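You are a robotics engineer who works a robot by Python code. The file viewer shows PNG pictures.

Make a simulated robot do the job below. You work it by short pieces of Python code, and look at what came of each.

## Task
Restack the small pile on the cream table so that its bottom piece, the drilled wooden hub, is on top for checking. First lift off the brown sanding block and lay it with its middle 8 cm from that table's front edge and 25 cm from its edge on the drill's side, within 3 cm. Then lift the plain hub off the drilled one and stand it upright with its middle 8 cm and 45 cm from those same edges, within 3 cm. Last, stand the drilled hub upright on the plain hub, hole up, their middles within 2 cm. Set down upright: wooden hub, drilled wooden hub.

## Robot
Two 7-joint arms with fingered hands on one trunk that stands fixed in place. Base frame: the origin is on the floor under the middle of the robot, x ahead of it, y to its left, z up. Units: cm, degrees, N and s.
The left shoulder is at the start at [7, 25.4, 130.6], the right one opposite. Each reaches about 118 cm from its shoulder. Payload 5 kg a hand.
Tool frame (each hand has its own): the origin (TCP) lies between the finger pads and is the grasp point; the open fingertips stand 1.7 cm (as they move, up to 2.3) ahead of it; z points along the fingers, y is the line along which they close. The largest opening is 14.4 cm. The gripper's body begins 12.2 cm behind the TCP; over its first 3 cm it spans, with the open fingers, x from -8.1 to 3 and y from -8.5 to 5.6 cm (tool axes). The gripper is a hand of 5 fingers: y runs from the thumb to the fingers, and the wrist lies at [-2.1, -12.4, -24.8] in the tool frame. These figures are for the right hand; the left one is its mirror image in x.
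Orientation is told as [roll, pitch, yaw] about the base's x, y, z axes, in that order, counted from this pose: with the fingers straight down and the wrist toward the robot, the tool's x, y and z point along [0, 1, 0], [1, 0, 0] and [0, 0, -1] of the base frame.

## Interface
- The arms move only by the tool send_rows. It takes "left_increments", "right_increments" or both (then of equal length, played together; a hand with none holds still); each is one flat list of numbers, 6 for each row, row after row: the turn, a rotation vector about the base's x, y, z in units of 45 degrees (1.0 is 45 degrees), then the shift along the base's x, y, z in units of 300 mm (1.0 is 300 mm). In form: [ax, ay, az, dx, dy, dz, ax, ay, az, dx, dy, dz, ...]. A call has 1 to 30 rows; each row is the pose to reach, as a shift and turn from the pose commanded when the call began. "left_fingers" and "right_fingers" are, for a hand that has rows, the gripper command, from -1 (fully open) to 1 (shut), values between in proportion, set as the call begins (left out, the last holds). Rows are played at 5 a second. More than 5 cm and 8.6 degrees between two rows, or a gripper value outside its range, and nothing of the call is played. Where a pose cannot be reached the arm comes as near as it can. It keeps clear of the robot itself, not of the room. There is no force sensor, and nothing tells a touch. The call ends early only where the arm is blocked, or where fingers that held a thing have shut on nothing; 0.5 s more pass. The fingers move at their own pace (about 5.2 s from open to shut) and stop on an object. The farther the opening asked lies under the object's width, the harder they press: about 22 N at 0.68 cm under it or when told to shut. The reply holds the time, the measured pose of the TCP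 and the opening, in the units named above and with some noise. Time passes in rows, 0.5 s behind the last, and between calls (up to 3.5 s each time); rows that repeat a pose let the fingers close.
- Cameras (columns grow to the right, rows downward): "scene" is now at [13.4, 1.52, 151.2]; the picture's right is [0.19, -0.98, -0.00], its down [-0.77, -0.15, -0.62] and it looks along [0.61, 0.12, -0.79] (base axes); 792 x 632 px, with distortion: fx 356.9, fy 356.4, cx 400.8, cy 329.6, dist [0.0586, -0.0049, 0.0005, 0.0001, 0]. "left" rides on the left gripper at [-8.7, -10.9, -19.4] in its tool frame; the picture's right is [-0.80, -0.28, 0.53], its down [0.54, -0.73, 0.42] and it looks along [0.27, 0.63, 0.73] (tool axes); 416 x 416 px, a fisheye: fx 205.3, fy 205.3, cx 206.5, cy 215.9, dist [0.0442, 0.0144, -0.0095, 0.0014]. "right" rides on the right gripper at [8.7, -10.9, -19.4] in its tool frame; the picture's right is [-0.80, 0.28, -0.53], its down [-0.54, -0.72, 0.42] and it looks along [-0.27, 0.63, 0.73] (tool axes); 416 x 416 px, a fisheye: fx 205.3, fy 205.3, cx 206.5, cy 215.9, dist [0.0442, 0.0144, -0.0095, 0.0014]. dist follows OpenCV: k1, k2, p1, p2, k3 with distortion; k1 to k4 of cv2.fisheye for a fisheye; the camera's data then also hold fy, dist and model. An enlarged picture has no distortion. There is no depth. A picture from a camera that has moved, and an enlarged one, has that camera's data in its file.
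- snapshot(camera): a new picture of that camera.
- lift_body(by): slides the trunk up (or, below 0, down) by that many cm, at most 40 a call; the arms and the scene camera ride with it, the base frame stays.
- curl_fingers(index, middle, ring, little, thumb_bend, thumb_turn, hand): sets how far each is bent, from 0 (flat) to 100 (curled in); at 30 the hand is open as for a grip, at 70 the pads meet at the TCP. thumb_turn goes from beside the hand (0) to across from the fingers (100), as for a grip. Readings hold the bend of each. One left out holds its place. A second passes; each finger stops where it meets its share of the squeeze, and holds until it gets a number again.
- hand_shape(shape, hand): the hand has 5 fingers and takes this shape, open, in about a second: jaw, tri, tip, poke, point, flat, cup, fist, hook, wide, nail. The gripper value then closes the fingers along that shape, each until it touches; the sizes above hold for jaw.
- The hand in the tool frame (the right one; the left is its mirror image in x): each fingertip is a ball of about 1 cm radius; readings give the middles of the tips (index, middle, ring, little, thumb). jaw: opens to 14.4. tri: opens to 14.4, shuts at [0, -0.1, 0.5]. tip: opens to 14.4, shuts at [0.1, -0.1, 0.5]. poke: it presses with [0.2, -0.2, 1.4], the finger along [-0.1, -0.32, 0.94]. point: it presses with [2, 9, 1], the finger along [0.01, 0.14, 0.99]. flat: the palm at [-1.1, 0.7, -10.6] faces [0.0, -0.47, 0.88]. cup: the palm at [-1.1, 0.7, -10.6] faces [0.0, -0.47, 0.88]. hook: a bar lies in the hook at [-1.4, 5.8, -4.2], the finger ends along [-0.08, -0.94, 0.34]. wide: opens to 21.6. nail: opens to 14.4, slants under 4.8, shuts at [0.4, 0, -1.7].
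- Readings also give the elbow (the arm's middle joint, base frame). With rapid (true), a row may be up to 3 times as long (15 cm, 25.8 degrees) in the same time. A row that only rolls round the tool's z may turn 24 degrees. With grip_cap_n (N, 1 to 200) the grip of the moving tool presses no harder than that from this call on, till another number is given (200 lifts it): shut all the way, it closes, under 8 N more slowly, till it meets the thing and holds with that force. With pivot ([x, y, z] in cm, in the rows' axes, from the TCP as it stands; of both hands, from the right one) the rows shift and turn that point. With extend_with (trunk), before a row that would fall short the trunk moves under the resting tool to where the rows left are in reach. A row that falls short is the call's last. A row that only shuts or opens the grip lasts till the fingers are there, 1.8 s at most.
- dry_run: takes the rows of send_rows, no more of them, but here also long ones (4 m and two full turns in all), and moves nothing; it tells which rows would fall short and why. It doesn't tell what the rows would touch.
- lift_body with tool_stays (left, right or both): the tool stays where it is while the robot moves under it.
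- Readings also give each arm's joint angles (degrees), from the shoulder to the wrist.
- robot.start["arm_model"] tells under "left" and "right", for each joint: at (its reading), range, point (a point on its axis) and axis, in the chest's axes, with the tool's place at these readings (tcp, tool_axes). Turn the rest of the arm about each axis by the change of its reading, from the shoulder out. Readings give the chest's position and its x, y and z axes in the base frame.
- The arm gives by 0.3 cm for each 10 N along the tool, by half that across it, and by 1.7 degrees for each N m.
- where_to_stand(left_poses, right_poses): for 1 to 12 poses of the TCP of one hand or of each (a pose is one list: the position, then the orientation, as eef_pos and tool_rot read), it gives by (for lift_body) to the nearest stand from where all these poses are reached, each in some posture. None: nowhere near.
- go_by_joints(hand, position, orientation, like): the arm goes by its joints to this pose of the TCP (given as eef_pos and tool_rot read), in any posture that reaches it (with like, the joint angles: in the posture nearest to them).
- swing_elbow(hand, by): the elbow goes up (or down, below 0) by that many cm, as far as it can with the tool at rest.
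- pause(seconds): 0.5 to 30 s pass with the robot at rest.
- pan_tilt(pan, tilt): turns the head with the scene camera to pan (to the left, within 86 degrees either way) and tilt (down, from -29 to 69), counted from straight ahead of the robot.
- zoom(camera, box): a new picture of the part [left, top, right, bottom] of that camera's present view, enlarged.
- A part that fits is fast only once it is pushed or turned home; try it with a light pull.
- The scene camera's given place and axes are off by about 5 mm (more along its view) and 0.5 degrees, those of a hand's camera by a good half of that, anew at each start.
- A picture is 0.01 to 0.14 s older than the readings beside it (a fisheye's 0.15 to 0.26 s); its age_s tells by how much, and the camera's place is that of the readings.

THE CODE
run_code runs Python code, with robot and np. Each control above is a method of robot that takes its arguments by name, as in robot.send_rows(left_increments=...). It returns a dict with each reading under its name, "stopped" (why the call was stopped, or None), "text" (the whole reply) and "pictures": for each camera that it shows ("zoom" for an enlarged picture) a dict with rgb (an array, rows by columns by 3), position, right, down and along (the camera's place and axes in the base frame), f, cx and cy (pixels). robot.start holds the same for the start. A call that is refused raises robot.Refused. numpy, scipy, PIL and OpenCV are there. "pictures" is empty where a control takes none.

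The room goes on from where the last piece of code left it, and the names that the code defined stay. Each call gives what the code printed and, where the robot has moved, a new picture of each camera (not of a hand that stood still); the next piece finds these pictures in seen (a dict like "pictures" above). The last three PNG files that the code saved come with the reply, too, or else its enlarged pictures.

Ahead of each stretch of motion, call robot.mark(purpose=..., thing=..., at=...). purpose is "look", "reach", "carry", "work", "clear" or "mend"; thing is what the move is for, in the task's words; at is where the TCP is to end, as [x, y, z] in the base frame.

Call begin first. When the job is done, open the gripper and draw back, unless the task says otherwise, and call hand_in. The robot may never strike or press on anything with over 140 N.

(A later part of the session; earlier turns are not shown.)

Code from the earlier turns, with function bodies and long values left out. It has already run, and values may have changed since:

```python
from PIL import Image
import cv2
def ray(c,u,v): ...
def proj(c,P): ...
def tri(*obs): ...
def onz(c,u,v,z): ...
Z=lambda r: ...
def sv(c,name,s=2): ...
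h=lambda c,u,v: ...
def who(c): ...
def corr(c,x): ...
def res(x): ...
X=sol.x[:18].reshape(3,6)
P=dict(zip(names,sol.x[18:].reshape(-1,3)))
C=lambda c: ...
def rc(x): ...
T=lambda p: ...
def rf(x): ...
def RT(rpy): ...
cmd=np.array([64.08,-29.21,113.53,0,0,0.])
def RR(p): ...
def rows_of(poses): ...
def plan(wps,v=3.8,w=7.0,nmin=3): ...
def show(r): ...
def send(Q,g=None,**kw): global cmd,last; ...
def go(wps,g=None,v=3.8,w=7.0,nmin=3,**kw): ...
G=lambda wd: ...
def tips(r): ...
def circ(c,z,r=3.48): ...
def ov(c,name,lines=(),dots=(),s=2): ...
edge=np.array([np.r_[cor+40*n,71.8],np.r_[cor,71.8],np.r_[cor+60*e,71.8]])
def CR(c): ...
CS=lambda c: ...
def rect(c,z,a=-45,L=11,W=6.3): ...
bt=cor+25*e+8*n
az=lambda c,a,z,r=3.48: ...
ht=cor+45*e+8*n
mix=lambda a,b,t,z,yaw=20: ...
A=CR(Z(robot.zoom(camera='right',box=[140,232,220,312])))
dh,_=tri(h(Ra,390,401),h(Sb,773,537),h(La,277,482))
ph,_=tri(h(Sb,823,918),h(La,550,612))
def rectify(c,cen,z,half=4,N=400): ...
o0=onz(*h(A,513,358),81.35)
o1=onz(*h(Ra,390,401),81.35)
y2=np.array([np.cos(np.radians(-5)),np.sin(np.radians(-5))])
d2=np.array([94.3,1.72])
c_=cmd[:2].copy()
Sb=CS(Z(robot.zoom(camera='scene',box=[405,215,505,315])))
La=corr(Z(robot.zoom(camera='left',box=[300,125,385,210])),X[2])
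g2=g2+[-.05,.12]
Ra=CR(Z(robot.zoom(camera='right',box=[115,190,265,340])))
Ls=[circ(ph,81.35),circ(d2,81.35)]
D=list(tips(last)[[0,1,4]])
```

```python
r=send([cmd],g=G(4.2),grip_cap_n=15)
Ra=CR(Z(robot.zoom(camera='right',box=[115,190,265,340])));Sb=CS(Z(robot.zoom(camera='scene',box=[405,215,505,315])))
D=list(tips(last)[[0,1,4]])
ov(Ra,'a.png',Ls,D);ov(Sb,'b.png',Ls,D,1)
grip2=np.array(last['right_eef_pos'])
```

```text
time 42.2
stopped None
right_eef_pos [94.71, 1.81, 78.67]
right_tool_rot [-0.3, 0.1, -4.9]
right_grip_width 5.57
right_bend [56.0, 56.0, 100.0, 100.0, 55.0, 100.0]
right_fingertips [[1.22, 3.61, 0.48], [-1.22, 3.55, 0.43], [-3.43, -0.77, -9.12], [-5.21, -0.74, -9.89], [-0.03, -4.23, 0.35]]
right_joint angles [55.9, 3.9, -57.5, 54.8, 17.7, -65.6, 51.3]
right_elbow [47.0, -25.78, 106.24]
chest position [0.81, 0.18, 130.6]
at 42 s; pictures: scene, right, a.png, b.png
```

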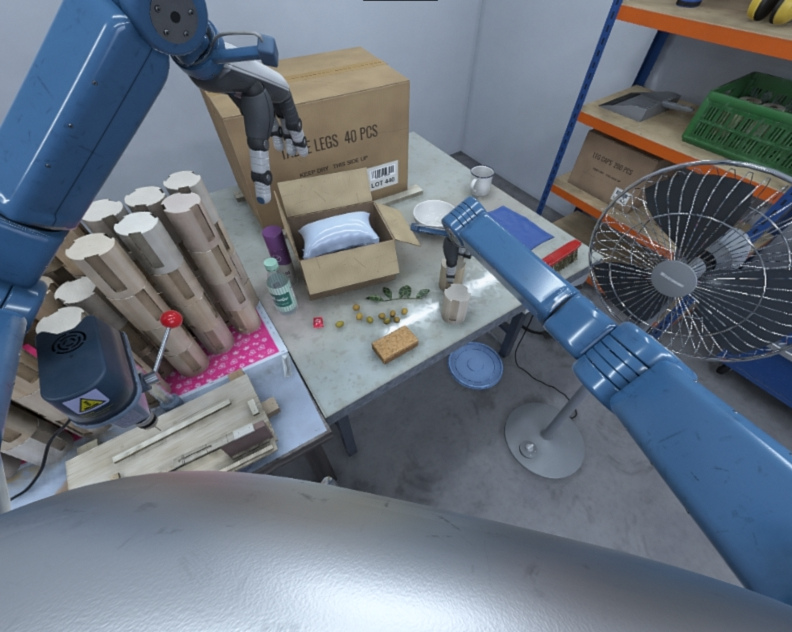

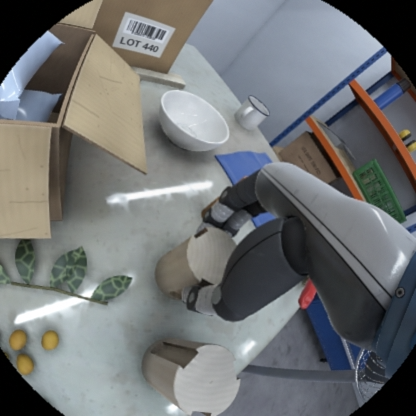

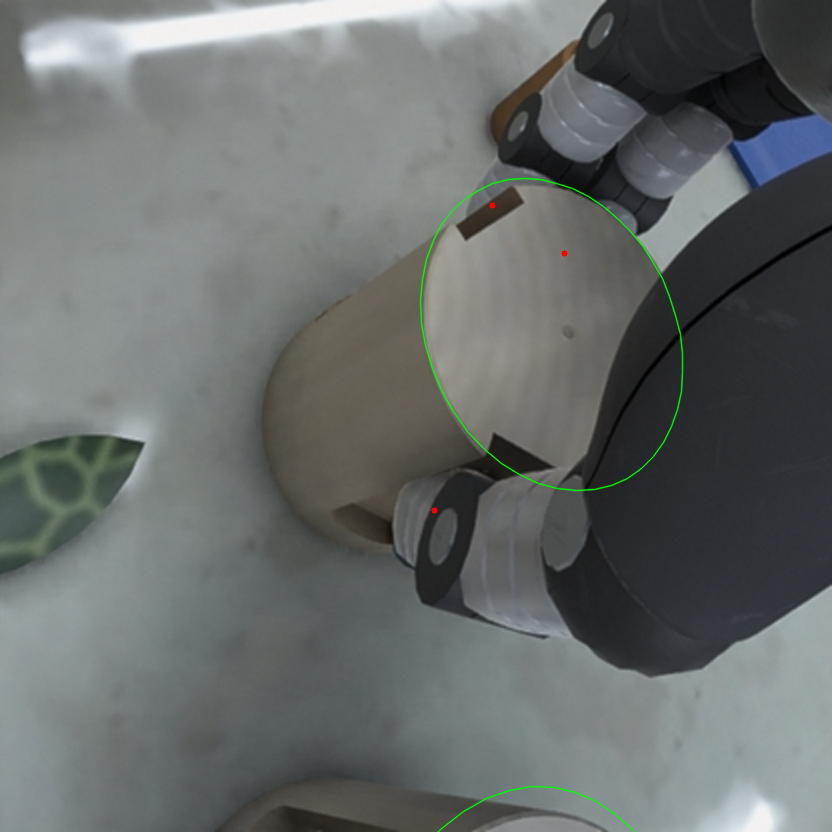

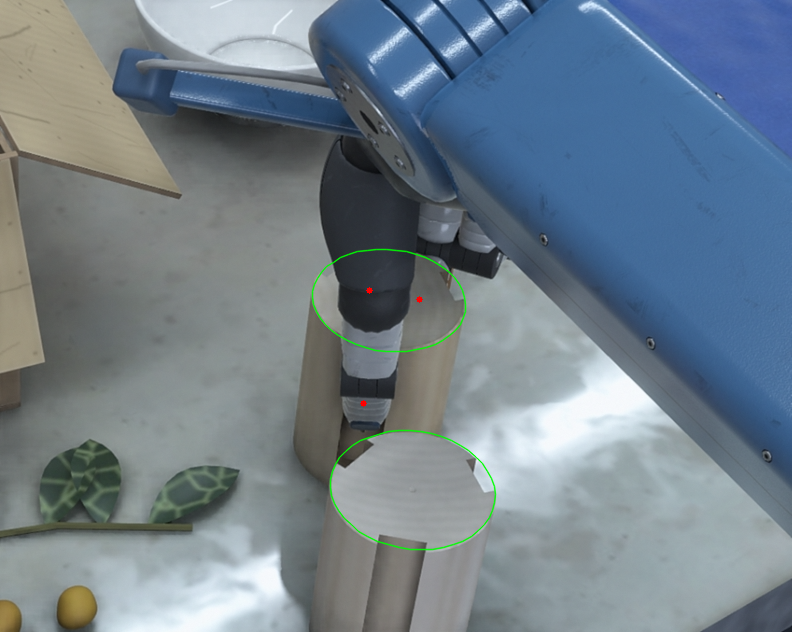

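```python
p2=ph[:2]+(g2-np.array([94.45,1.73]))
robot.mark(purpose='carry',thing='drilled wooden hub',at=[float(p2[0]),float(p2[1]),88.1])
r=go([mix(g2,p2,.02,84,-5),mix(g2,p2,.2,90.3,-5),mix(g2,p2,.65,91.6,-4.5),mix(g2,p2,1,89.9,-4)],v=2.2)
Ra=CR(Z(robot.zoom(camera='right',box=[115,190,265,340])));Sb=CS(Z(robot.zoom(camera='scene',box=[410,230,510,335])))
La=corr(Z(robot.zoom(camera='left',box=[315,135,390,210])),X[2])
dz=last['right_eef_pos'][2]-grip2[2]
Ls=[circ(ph,81.35+dz),circ(ph,71.85+dz),circ(ph,81.35)];D=[]
ov(Ra,'a.png',Ls,D);ov(Sb,'b.png',Ls,D,2);ov(La,'c.png',Ls,D)
```

```text
time 45.1
stopped None
right_eef_pos [82.68, -0.4, 90.16]
right_tool_rot [-0.2, 0.1, -4.1]
right_grip_width 5.54
right_bend [56.0, 56.0, 100.0, 100.0, 55.0, 100.0]
right_fingertips [[1.22, 3.61, 0.48], [-1.22, 3.55, 0.43], [-3.59, -0.65, -9.31], [-5.17, -0.82, -10.01], [-0.03, -4.23, 0.35]]
right_joint angles [52.9, 16.2, -56.8, 90.4, 20.5, -87.9, 57.1]
right_elbow [44.6, -35.7, 104.3]
chest position [0.76, 0.12, 130.58]
at 45 s; pictures: scene, right, a.png, b.png, c.png
```

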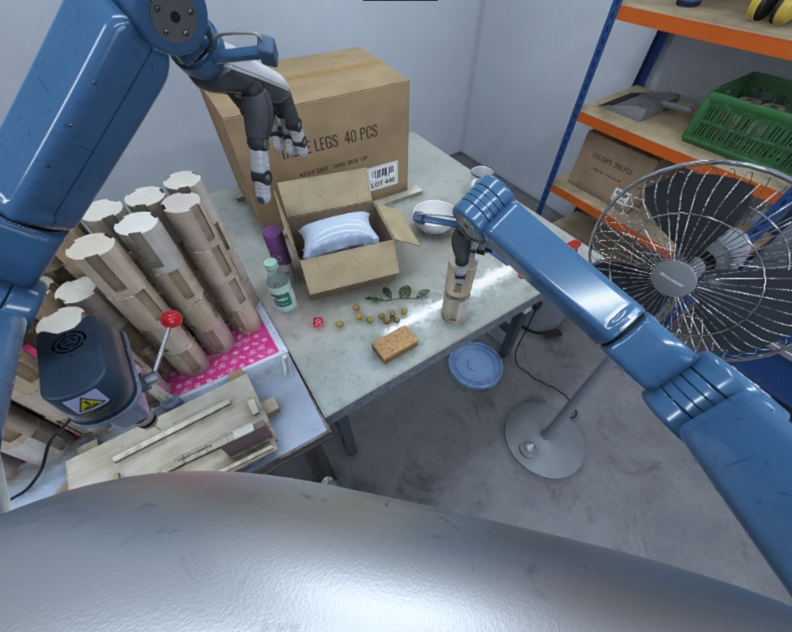

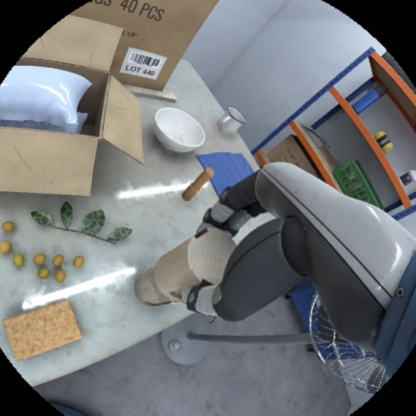

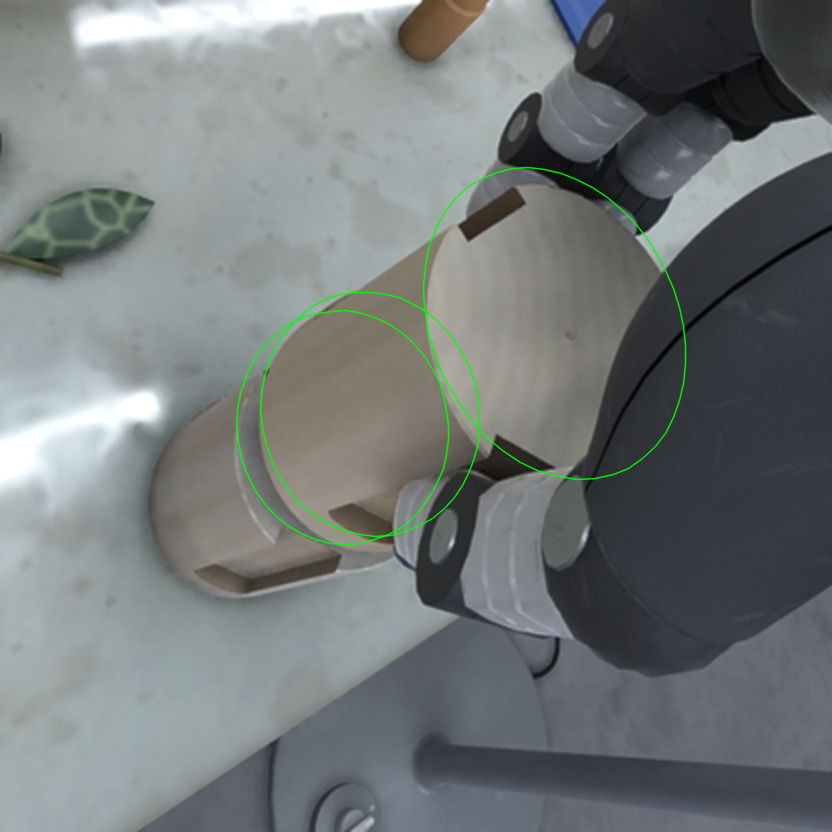

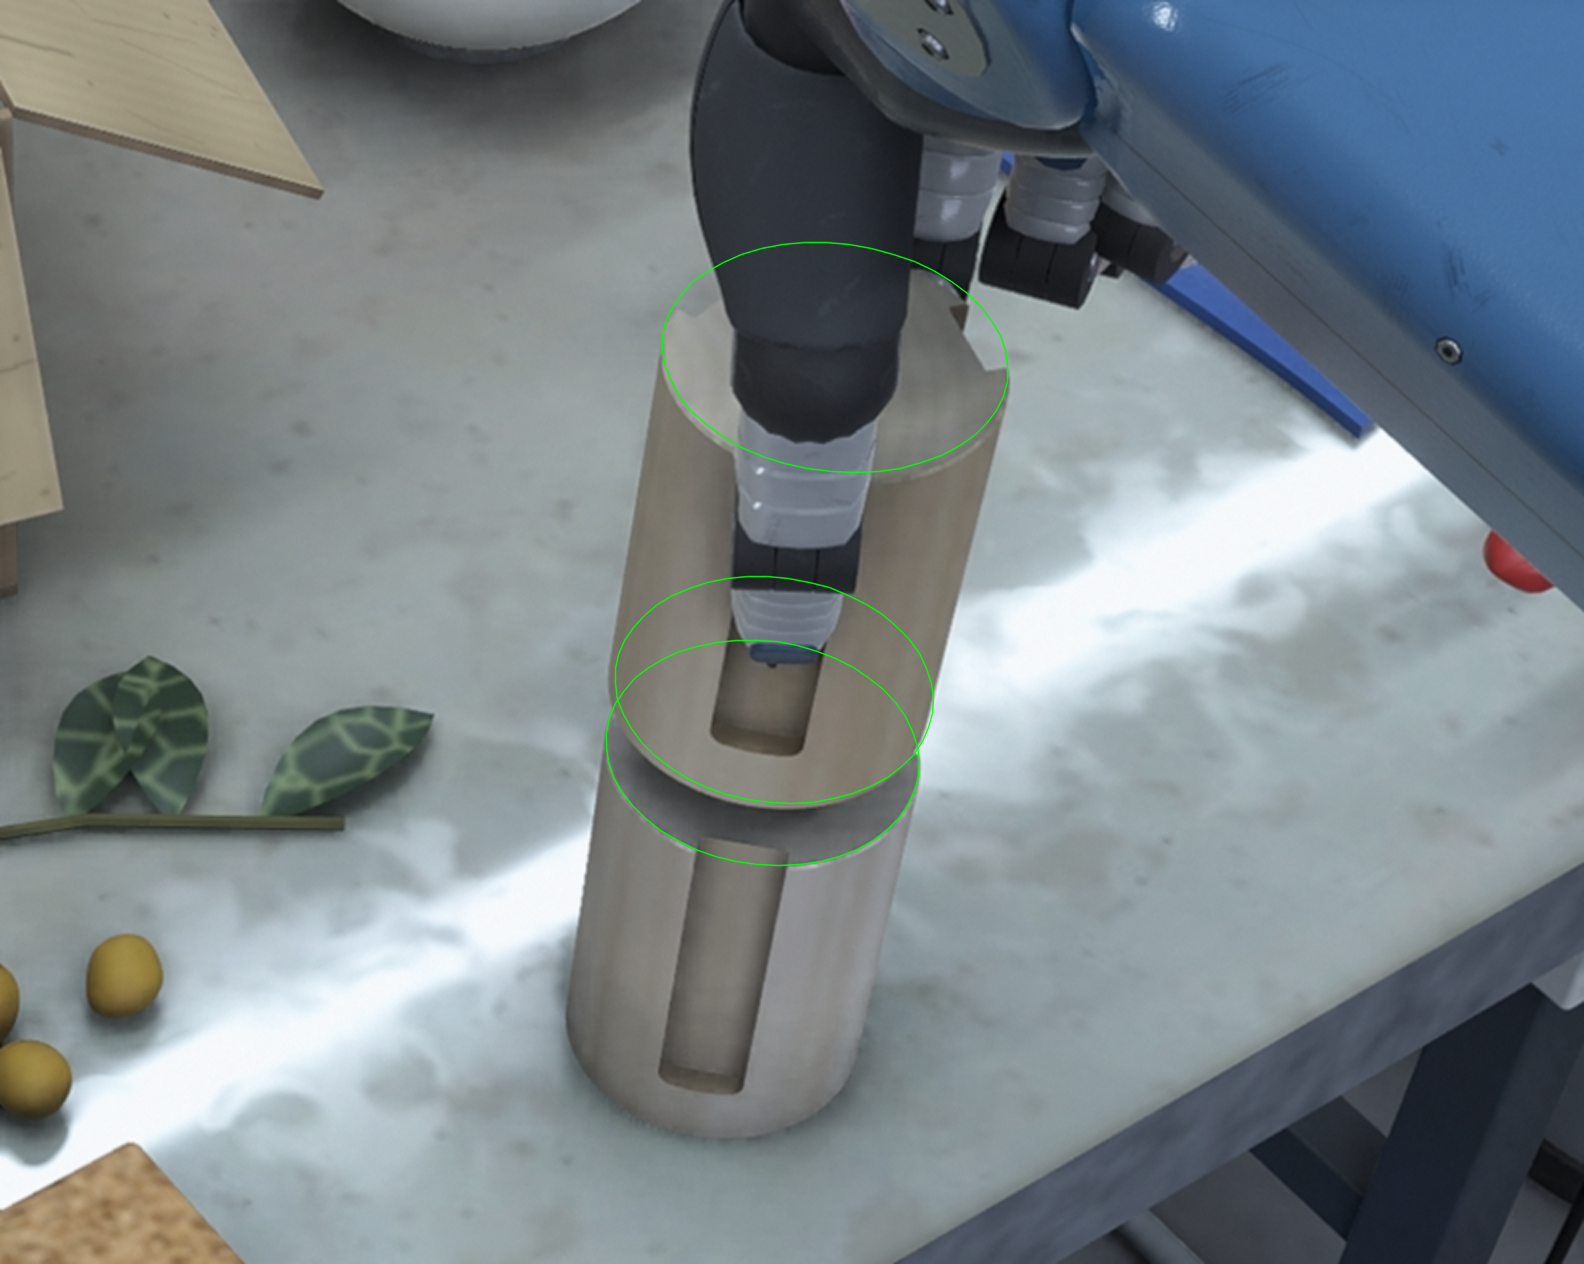

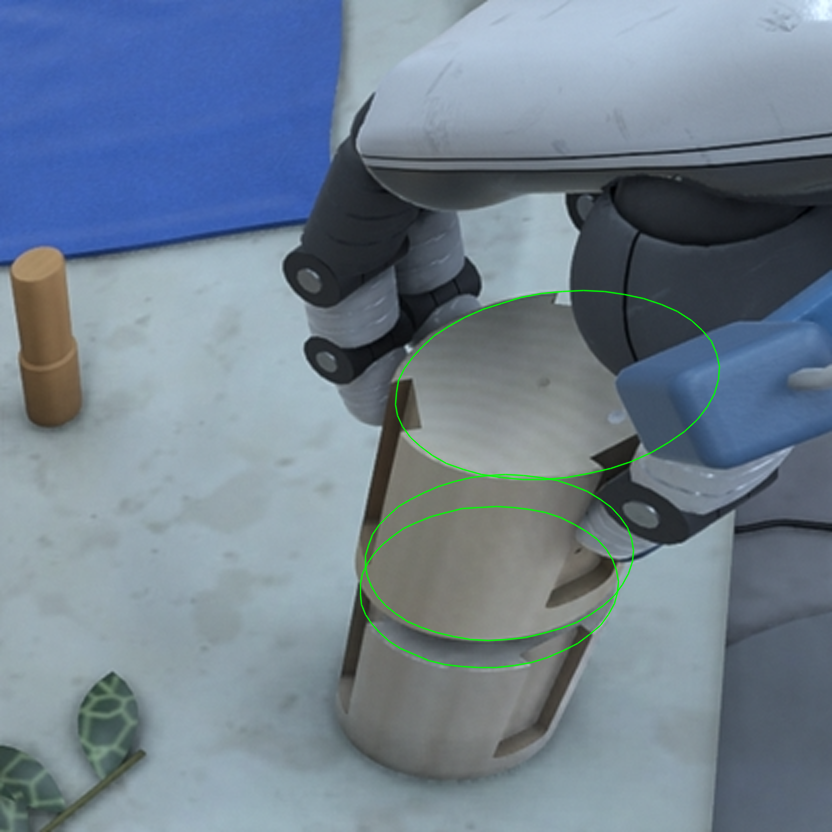

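```python
r=go([[p2[0]-.08,p2[1]-.08,88.0,0,0,-4]],v=1.0)
robot.mark(purpose='clear',thing='drilled wooden hub',at=[72,-12,104])
r=send([cmd],g=G(10))
Ra=CR(Z(robot.zoom(camera='right',box=[115,190,265,340])))
La=corr(Z(robot.zoom(camera='left',box=[315,135,390,210])),X[2])
sv(Ra,'a.png');sv(La,'b.png')
```

```text
time 46.0
stopped None
right_eef_pos [82.55, -0.46, 88.22]
right_tool_rot [-0.2, 0.3, -4.1]
right_grip_width 5.54
right_bend [56.0, 56.0, 100.0, 100.0, 55.0, 100.0]
right_fingertips [[1.22, 3.61, 0.48], [-1.22, 3.55, 0.43], [-3.59, -0.65, -9.31], [-5.17, -0.82, -10.01], [-0.03, -4.23, 0.35]]
right_joint angles [51.7, 16.3, -57.1, 89.6, 19.7, -86.5, 57.2]
right_elbow [44.35, -35.53, 103.46]
chest position [0.77, 0.13, 130.58]
time 47.8
stopped None
right_eef_pos [82.58, -0.49, 88.2]
right_tool_rot [-0.2, 0.3, -4.2]
right_grip_width 9.81
right_bend [43.0, 42.0, 95.0, 96.0, 43.0, 99.0]
right_fingertips [[1.21, 5.87, 0.63], [-1.24, 5.99, 0.62], [-3.53, -1.02, -7.98], [-5.1, -1.23, -8.84], [0.0, -6.02, 0.43]]
right_joint angles [51.7, 16.3, -57.1, 89.5, 19.7, -86.4, 57.2]
right_elbow [44.35, -35.53, 103.46]
chest position [0.79, 0.09, 130.47]
at 48 s; pictures: scene, right, a.png, b.png
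```

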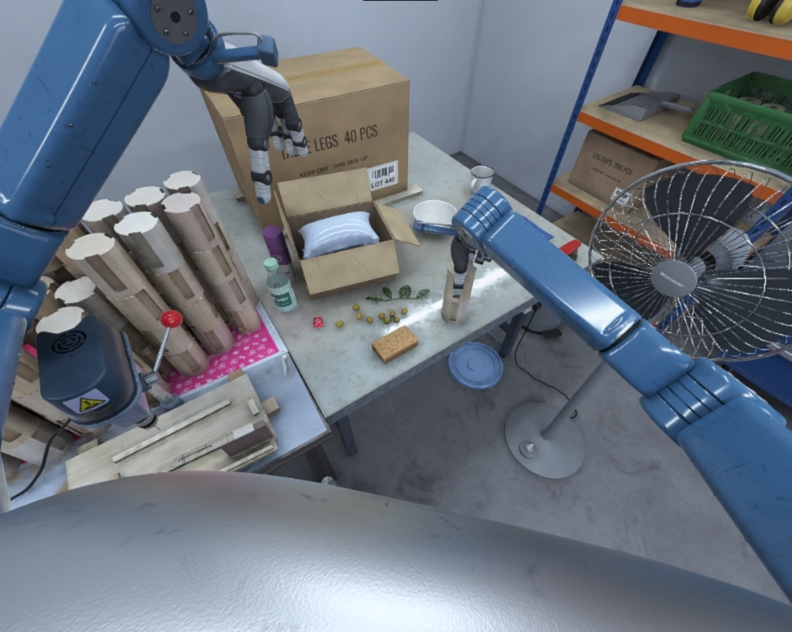

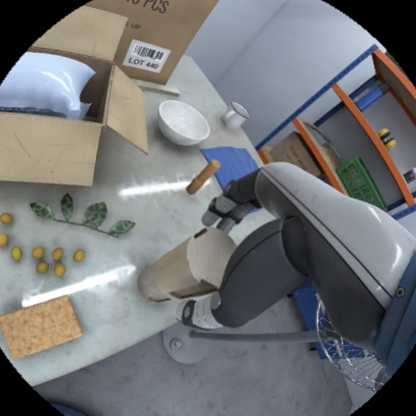

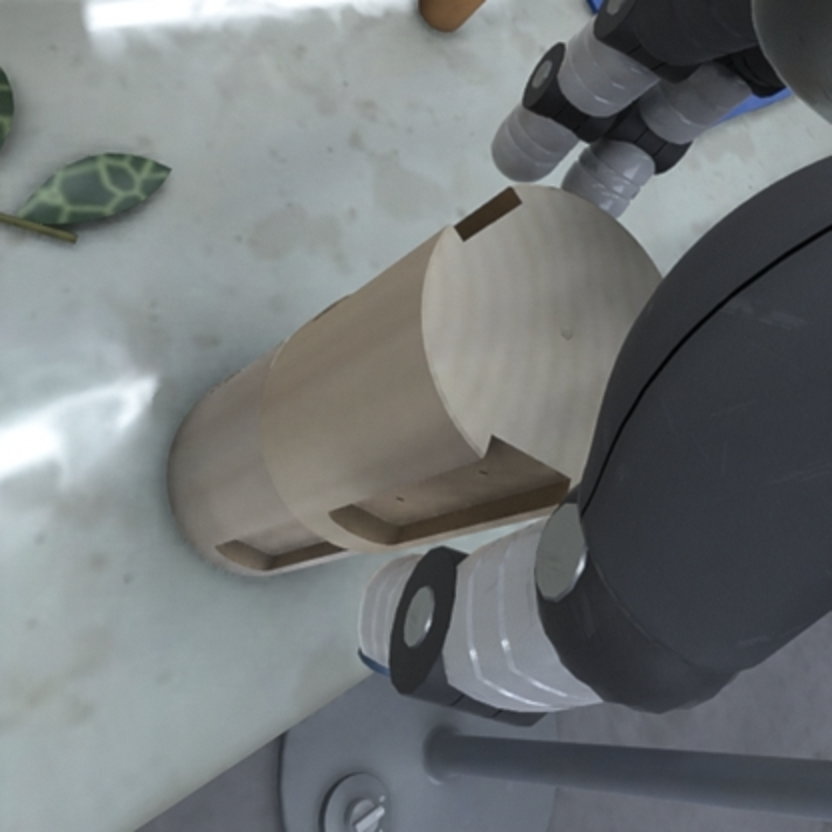

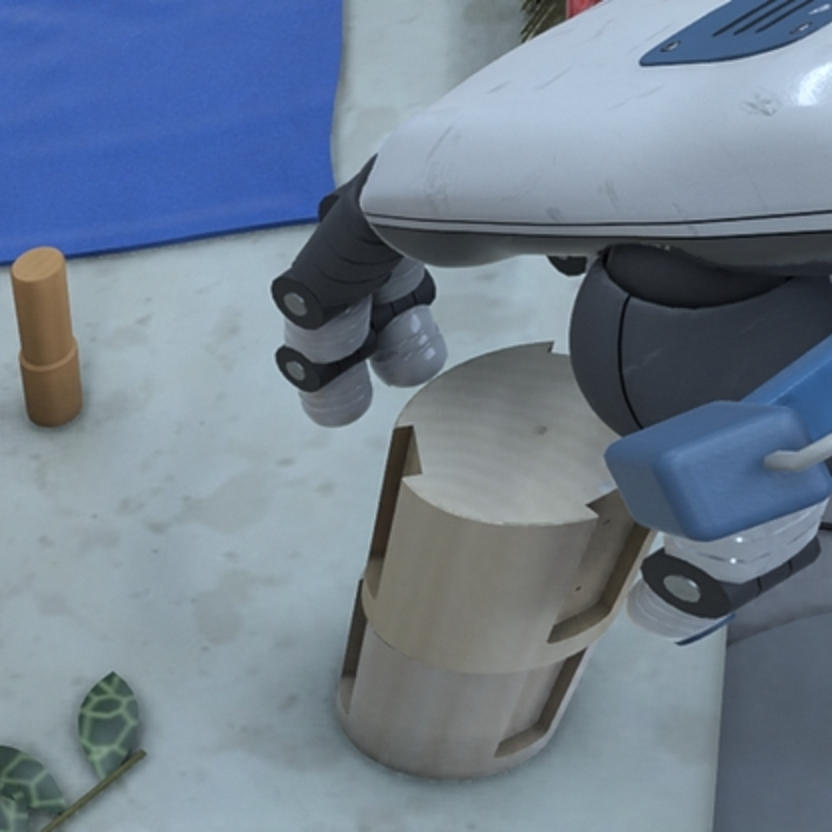

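```python
r=go([[cmd[0]-.1,cmd[1]-.1,95,0,0,-4],[79,-4.5,101.5,0,0,-2],[71,-13,106,0,0,0]],g=-1,v=3.2)
Sb=CS(Z(robot.zoom(camera='scene',box=[360,235,510,375])))
La=corr(Z(robot.zoom(camera='left',box=[315,135,390,210])),X[2])
Ls=[circ(ht,90.82),circ(ht,71.85),rect(bt,74.6,W=6),edge]
ov(Sb,'a.png',Ls,[P[k] for k in('ol1','ol2','ol3','ol4','peg','leaf2','stem','brush')],2);ov(La,'b.png',Ls[:2],[P['peg']])
```

```text
time 51.2
stopped None
right_eef_pos [70.98, -13.03, 106.03]
right_tool_rot [-0.1, 0.2, 0.1]
right_grip_width 13.68
right_bend [31.0, 30.0, 95.0, 96.0, 33.0, 97.0]
right_fingertips [[1.34, 8.09, 0.56], [-1.16, 8.23, 0.66], [-3.53, -1.02, -7.98], [-5.13, -1.25, -8.82], [0.19, -8.34, 0.2]]
right_joint angles [53.9, 32.5, -44.7, 119.0, 36.1, -104.6, 53.6]
right_elbow [41.4, -48.52, 108.51]
chest position [0.7, 0.23, 130.49]
at 52 s; pictures: scene, right, a.png, b.png
```

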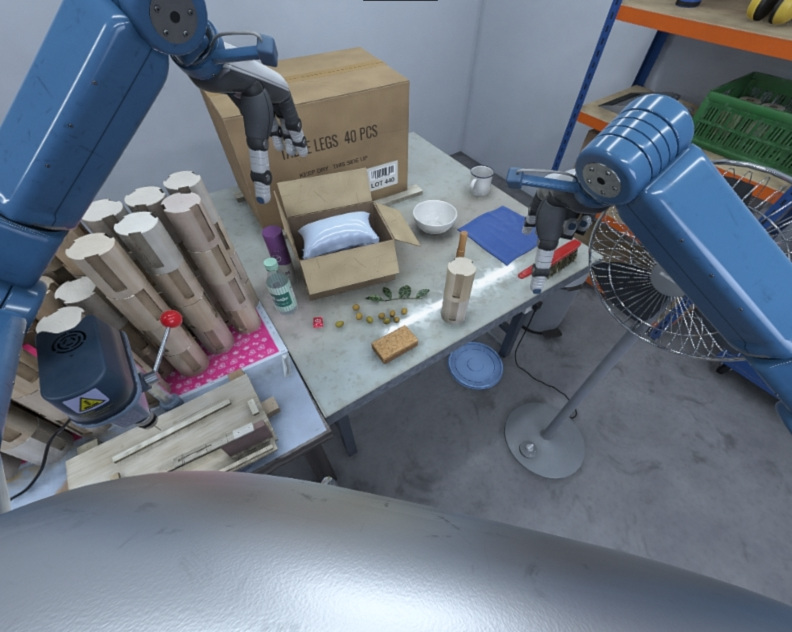

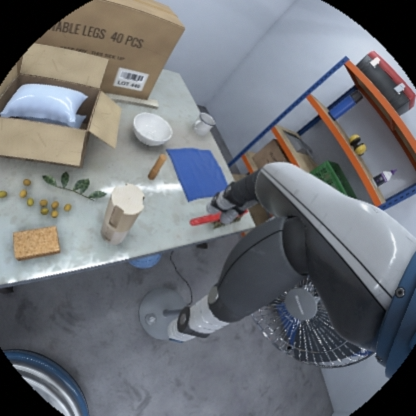

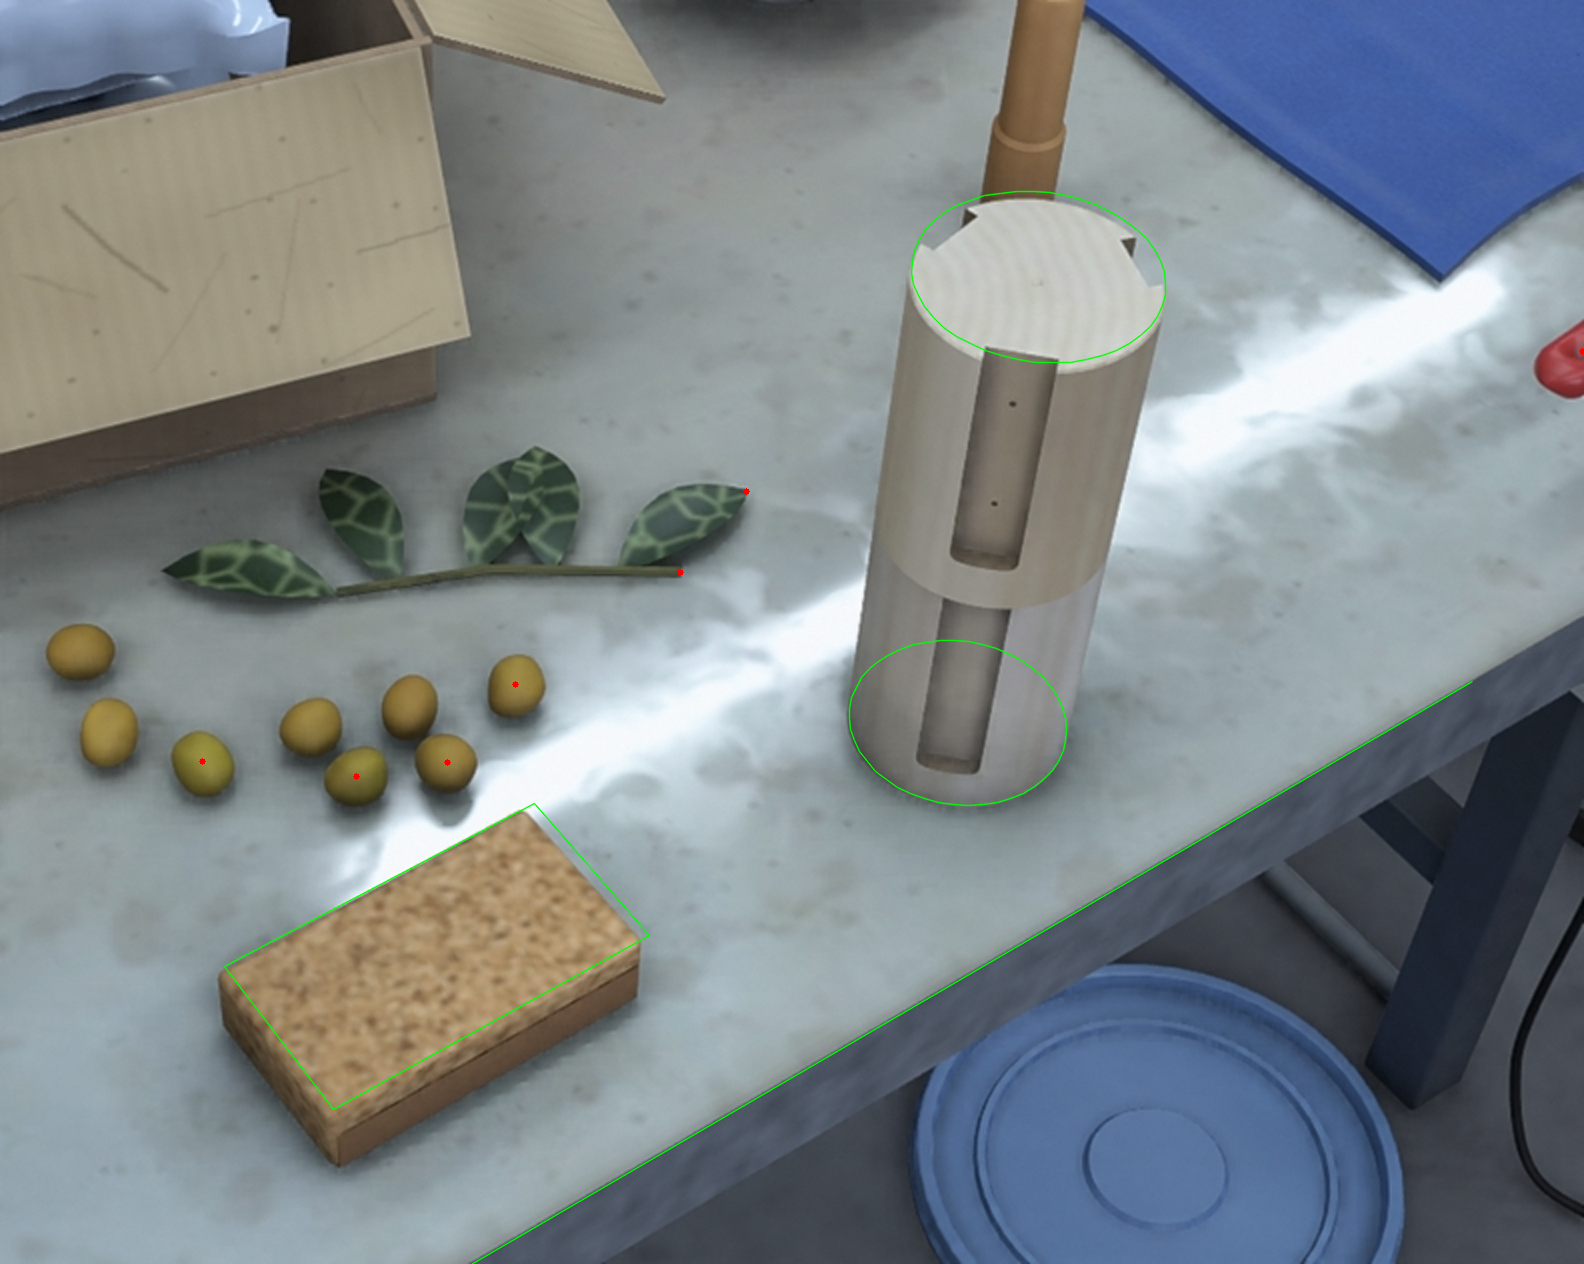

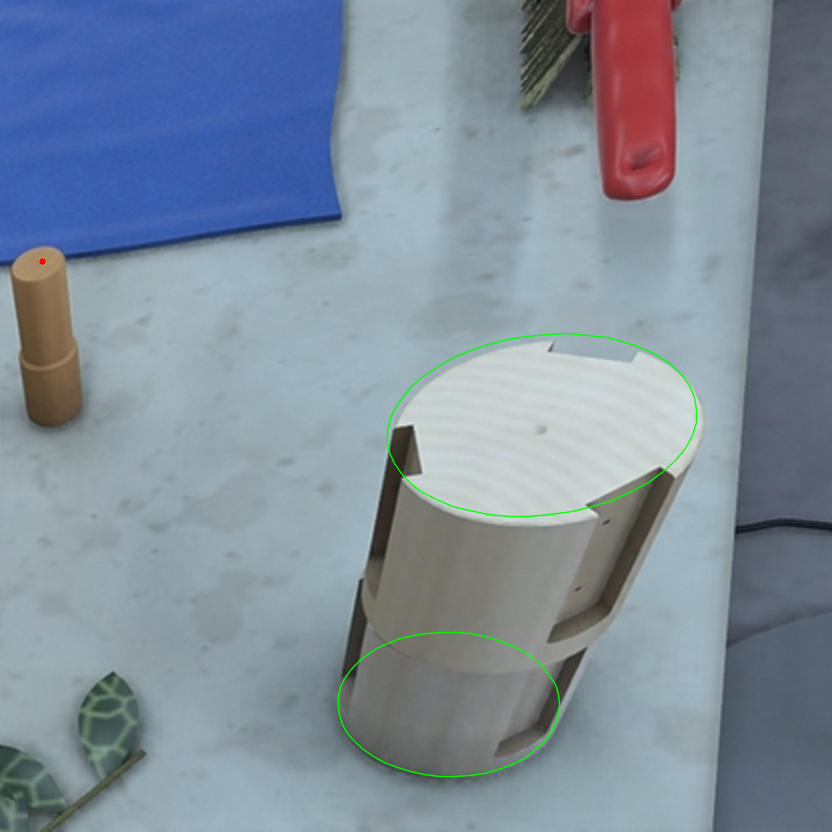

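```python
tp,_=tri(h(Sb,1038,283),h(La,541,430));print('drilled top',tp,T(tp),'offset to plain',np.linalg.norm(tp[:2]-ph[:2]),'plain',T(ph))
print('block',T(np.mean([onz(*h(Sb,u,v),74.5) for u,v in((220,972),(524,808),(641,942),(335,1115))],0)))
```

```text
drilled top [82.36 -0.53 90.73] [44.82  7.79] offset to plain 0.21463024750402088 plain [44.95  7.96]
block [24.79  7.96]
at 52 s; pictures: none, as the robot has not moved
```

Request:
hand_in()

```text
Handed in.
```

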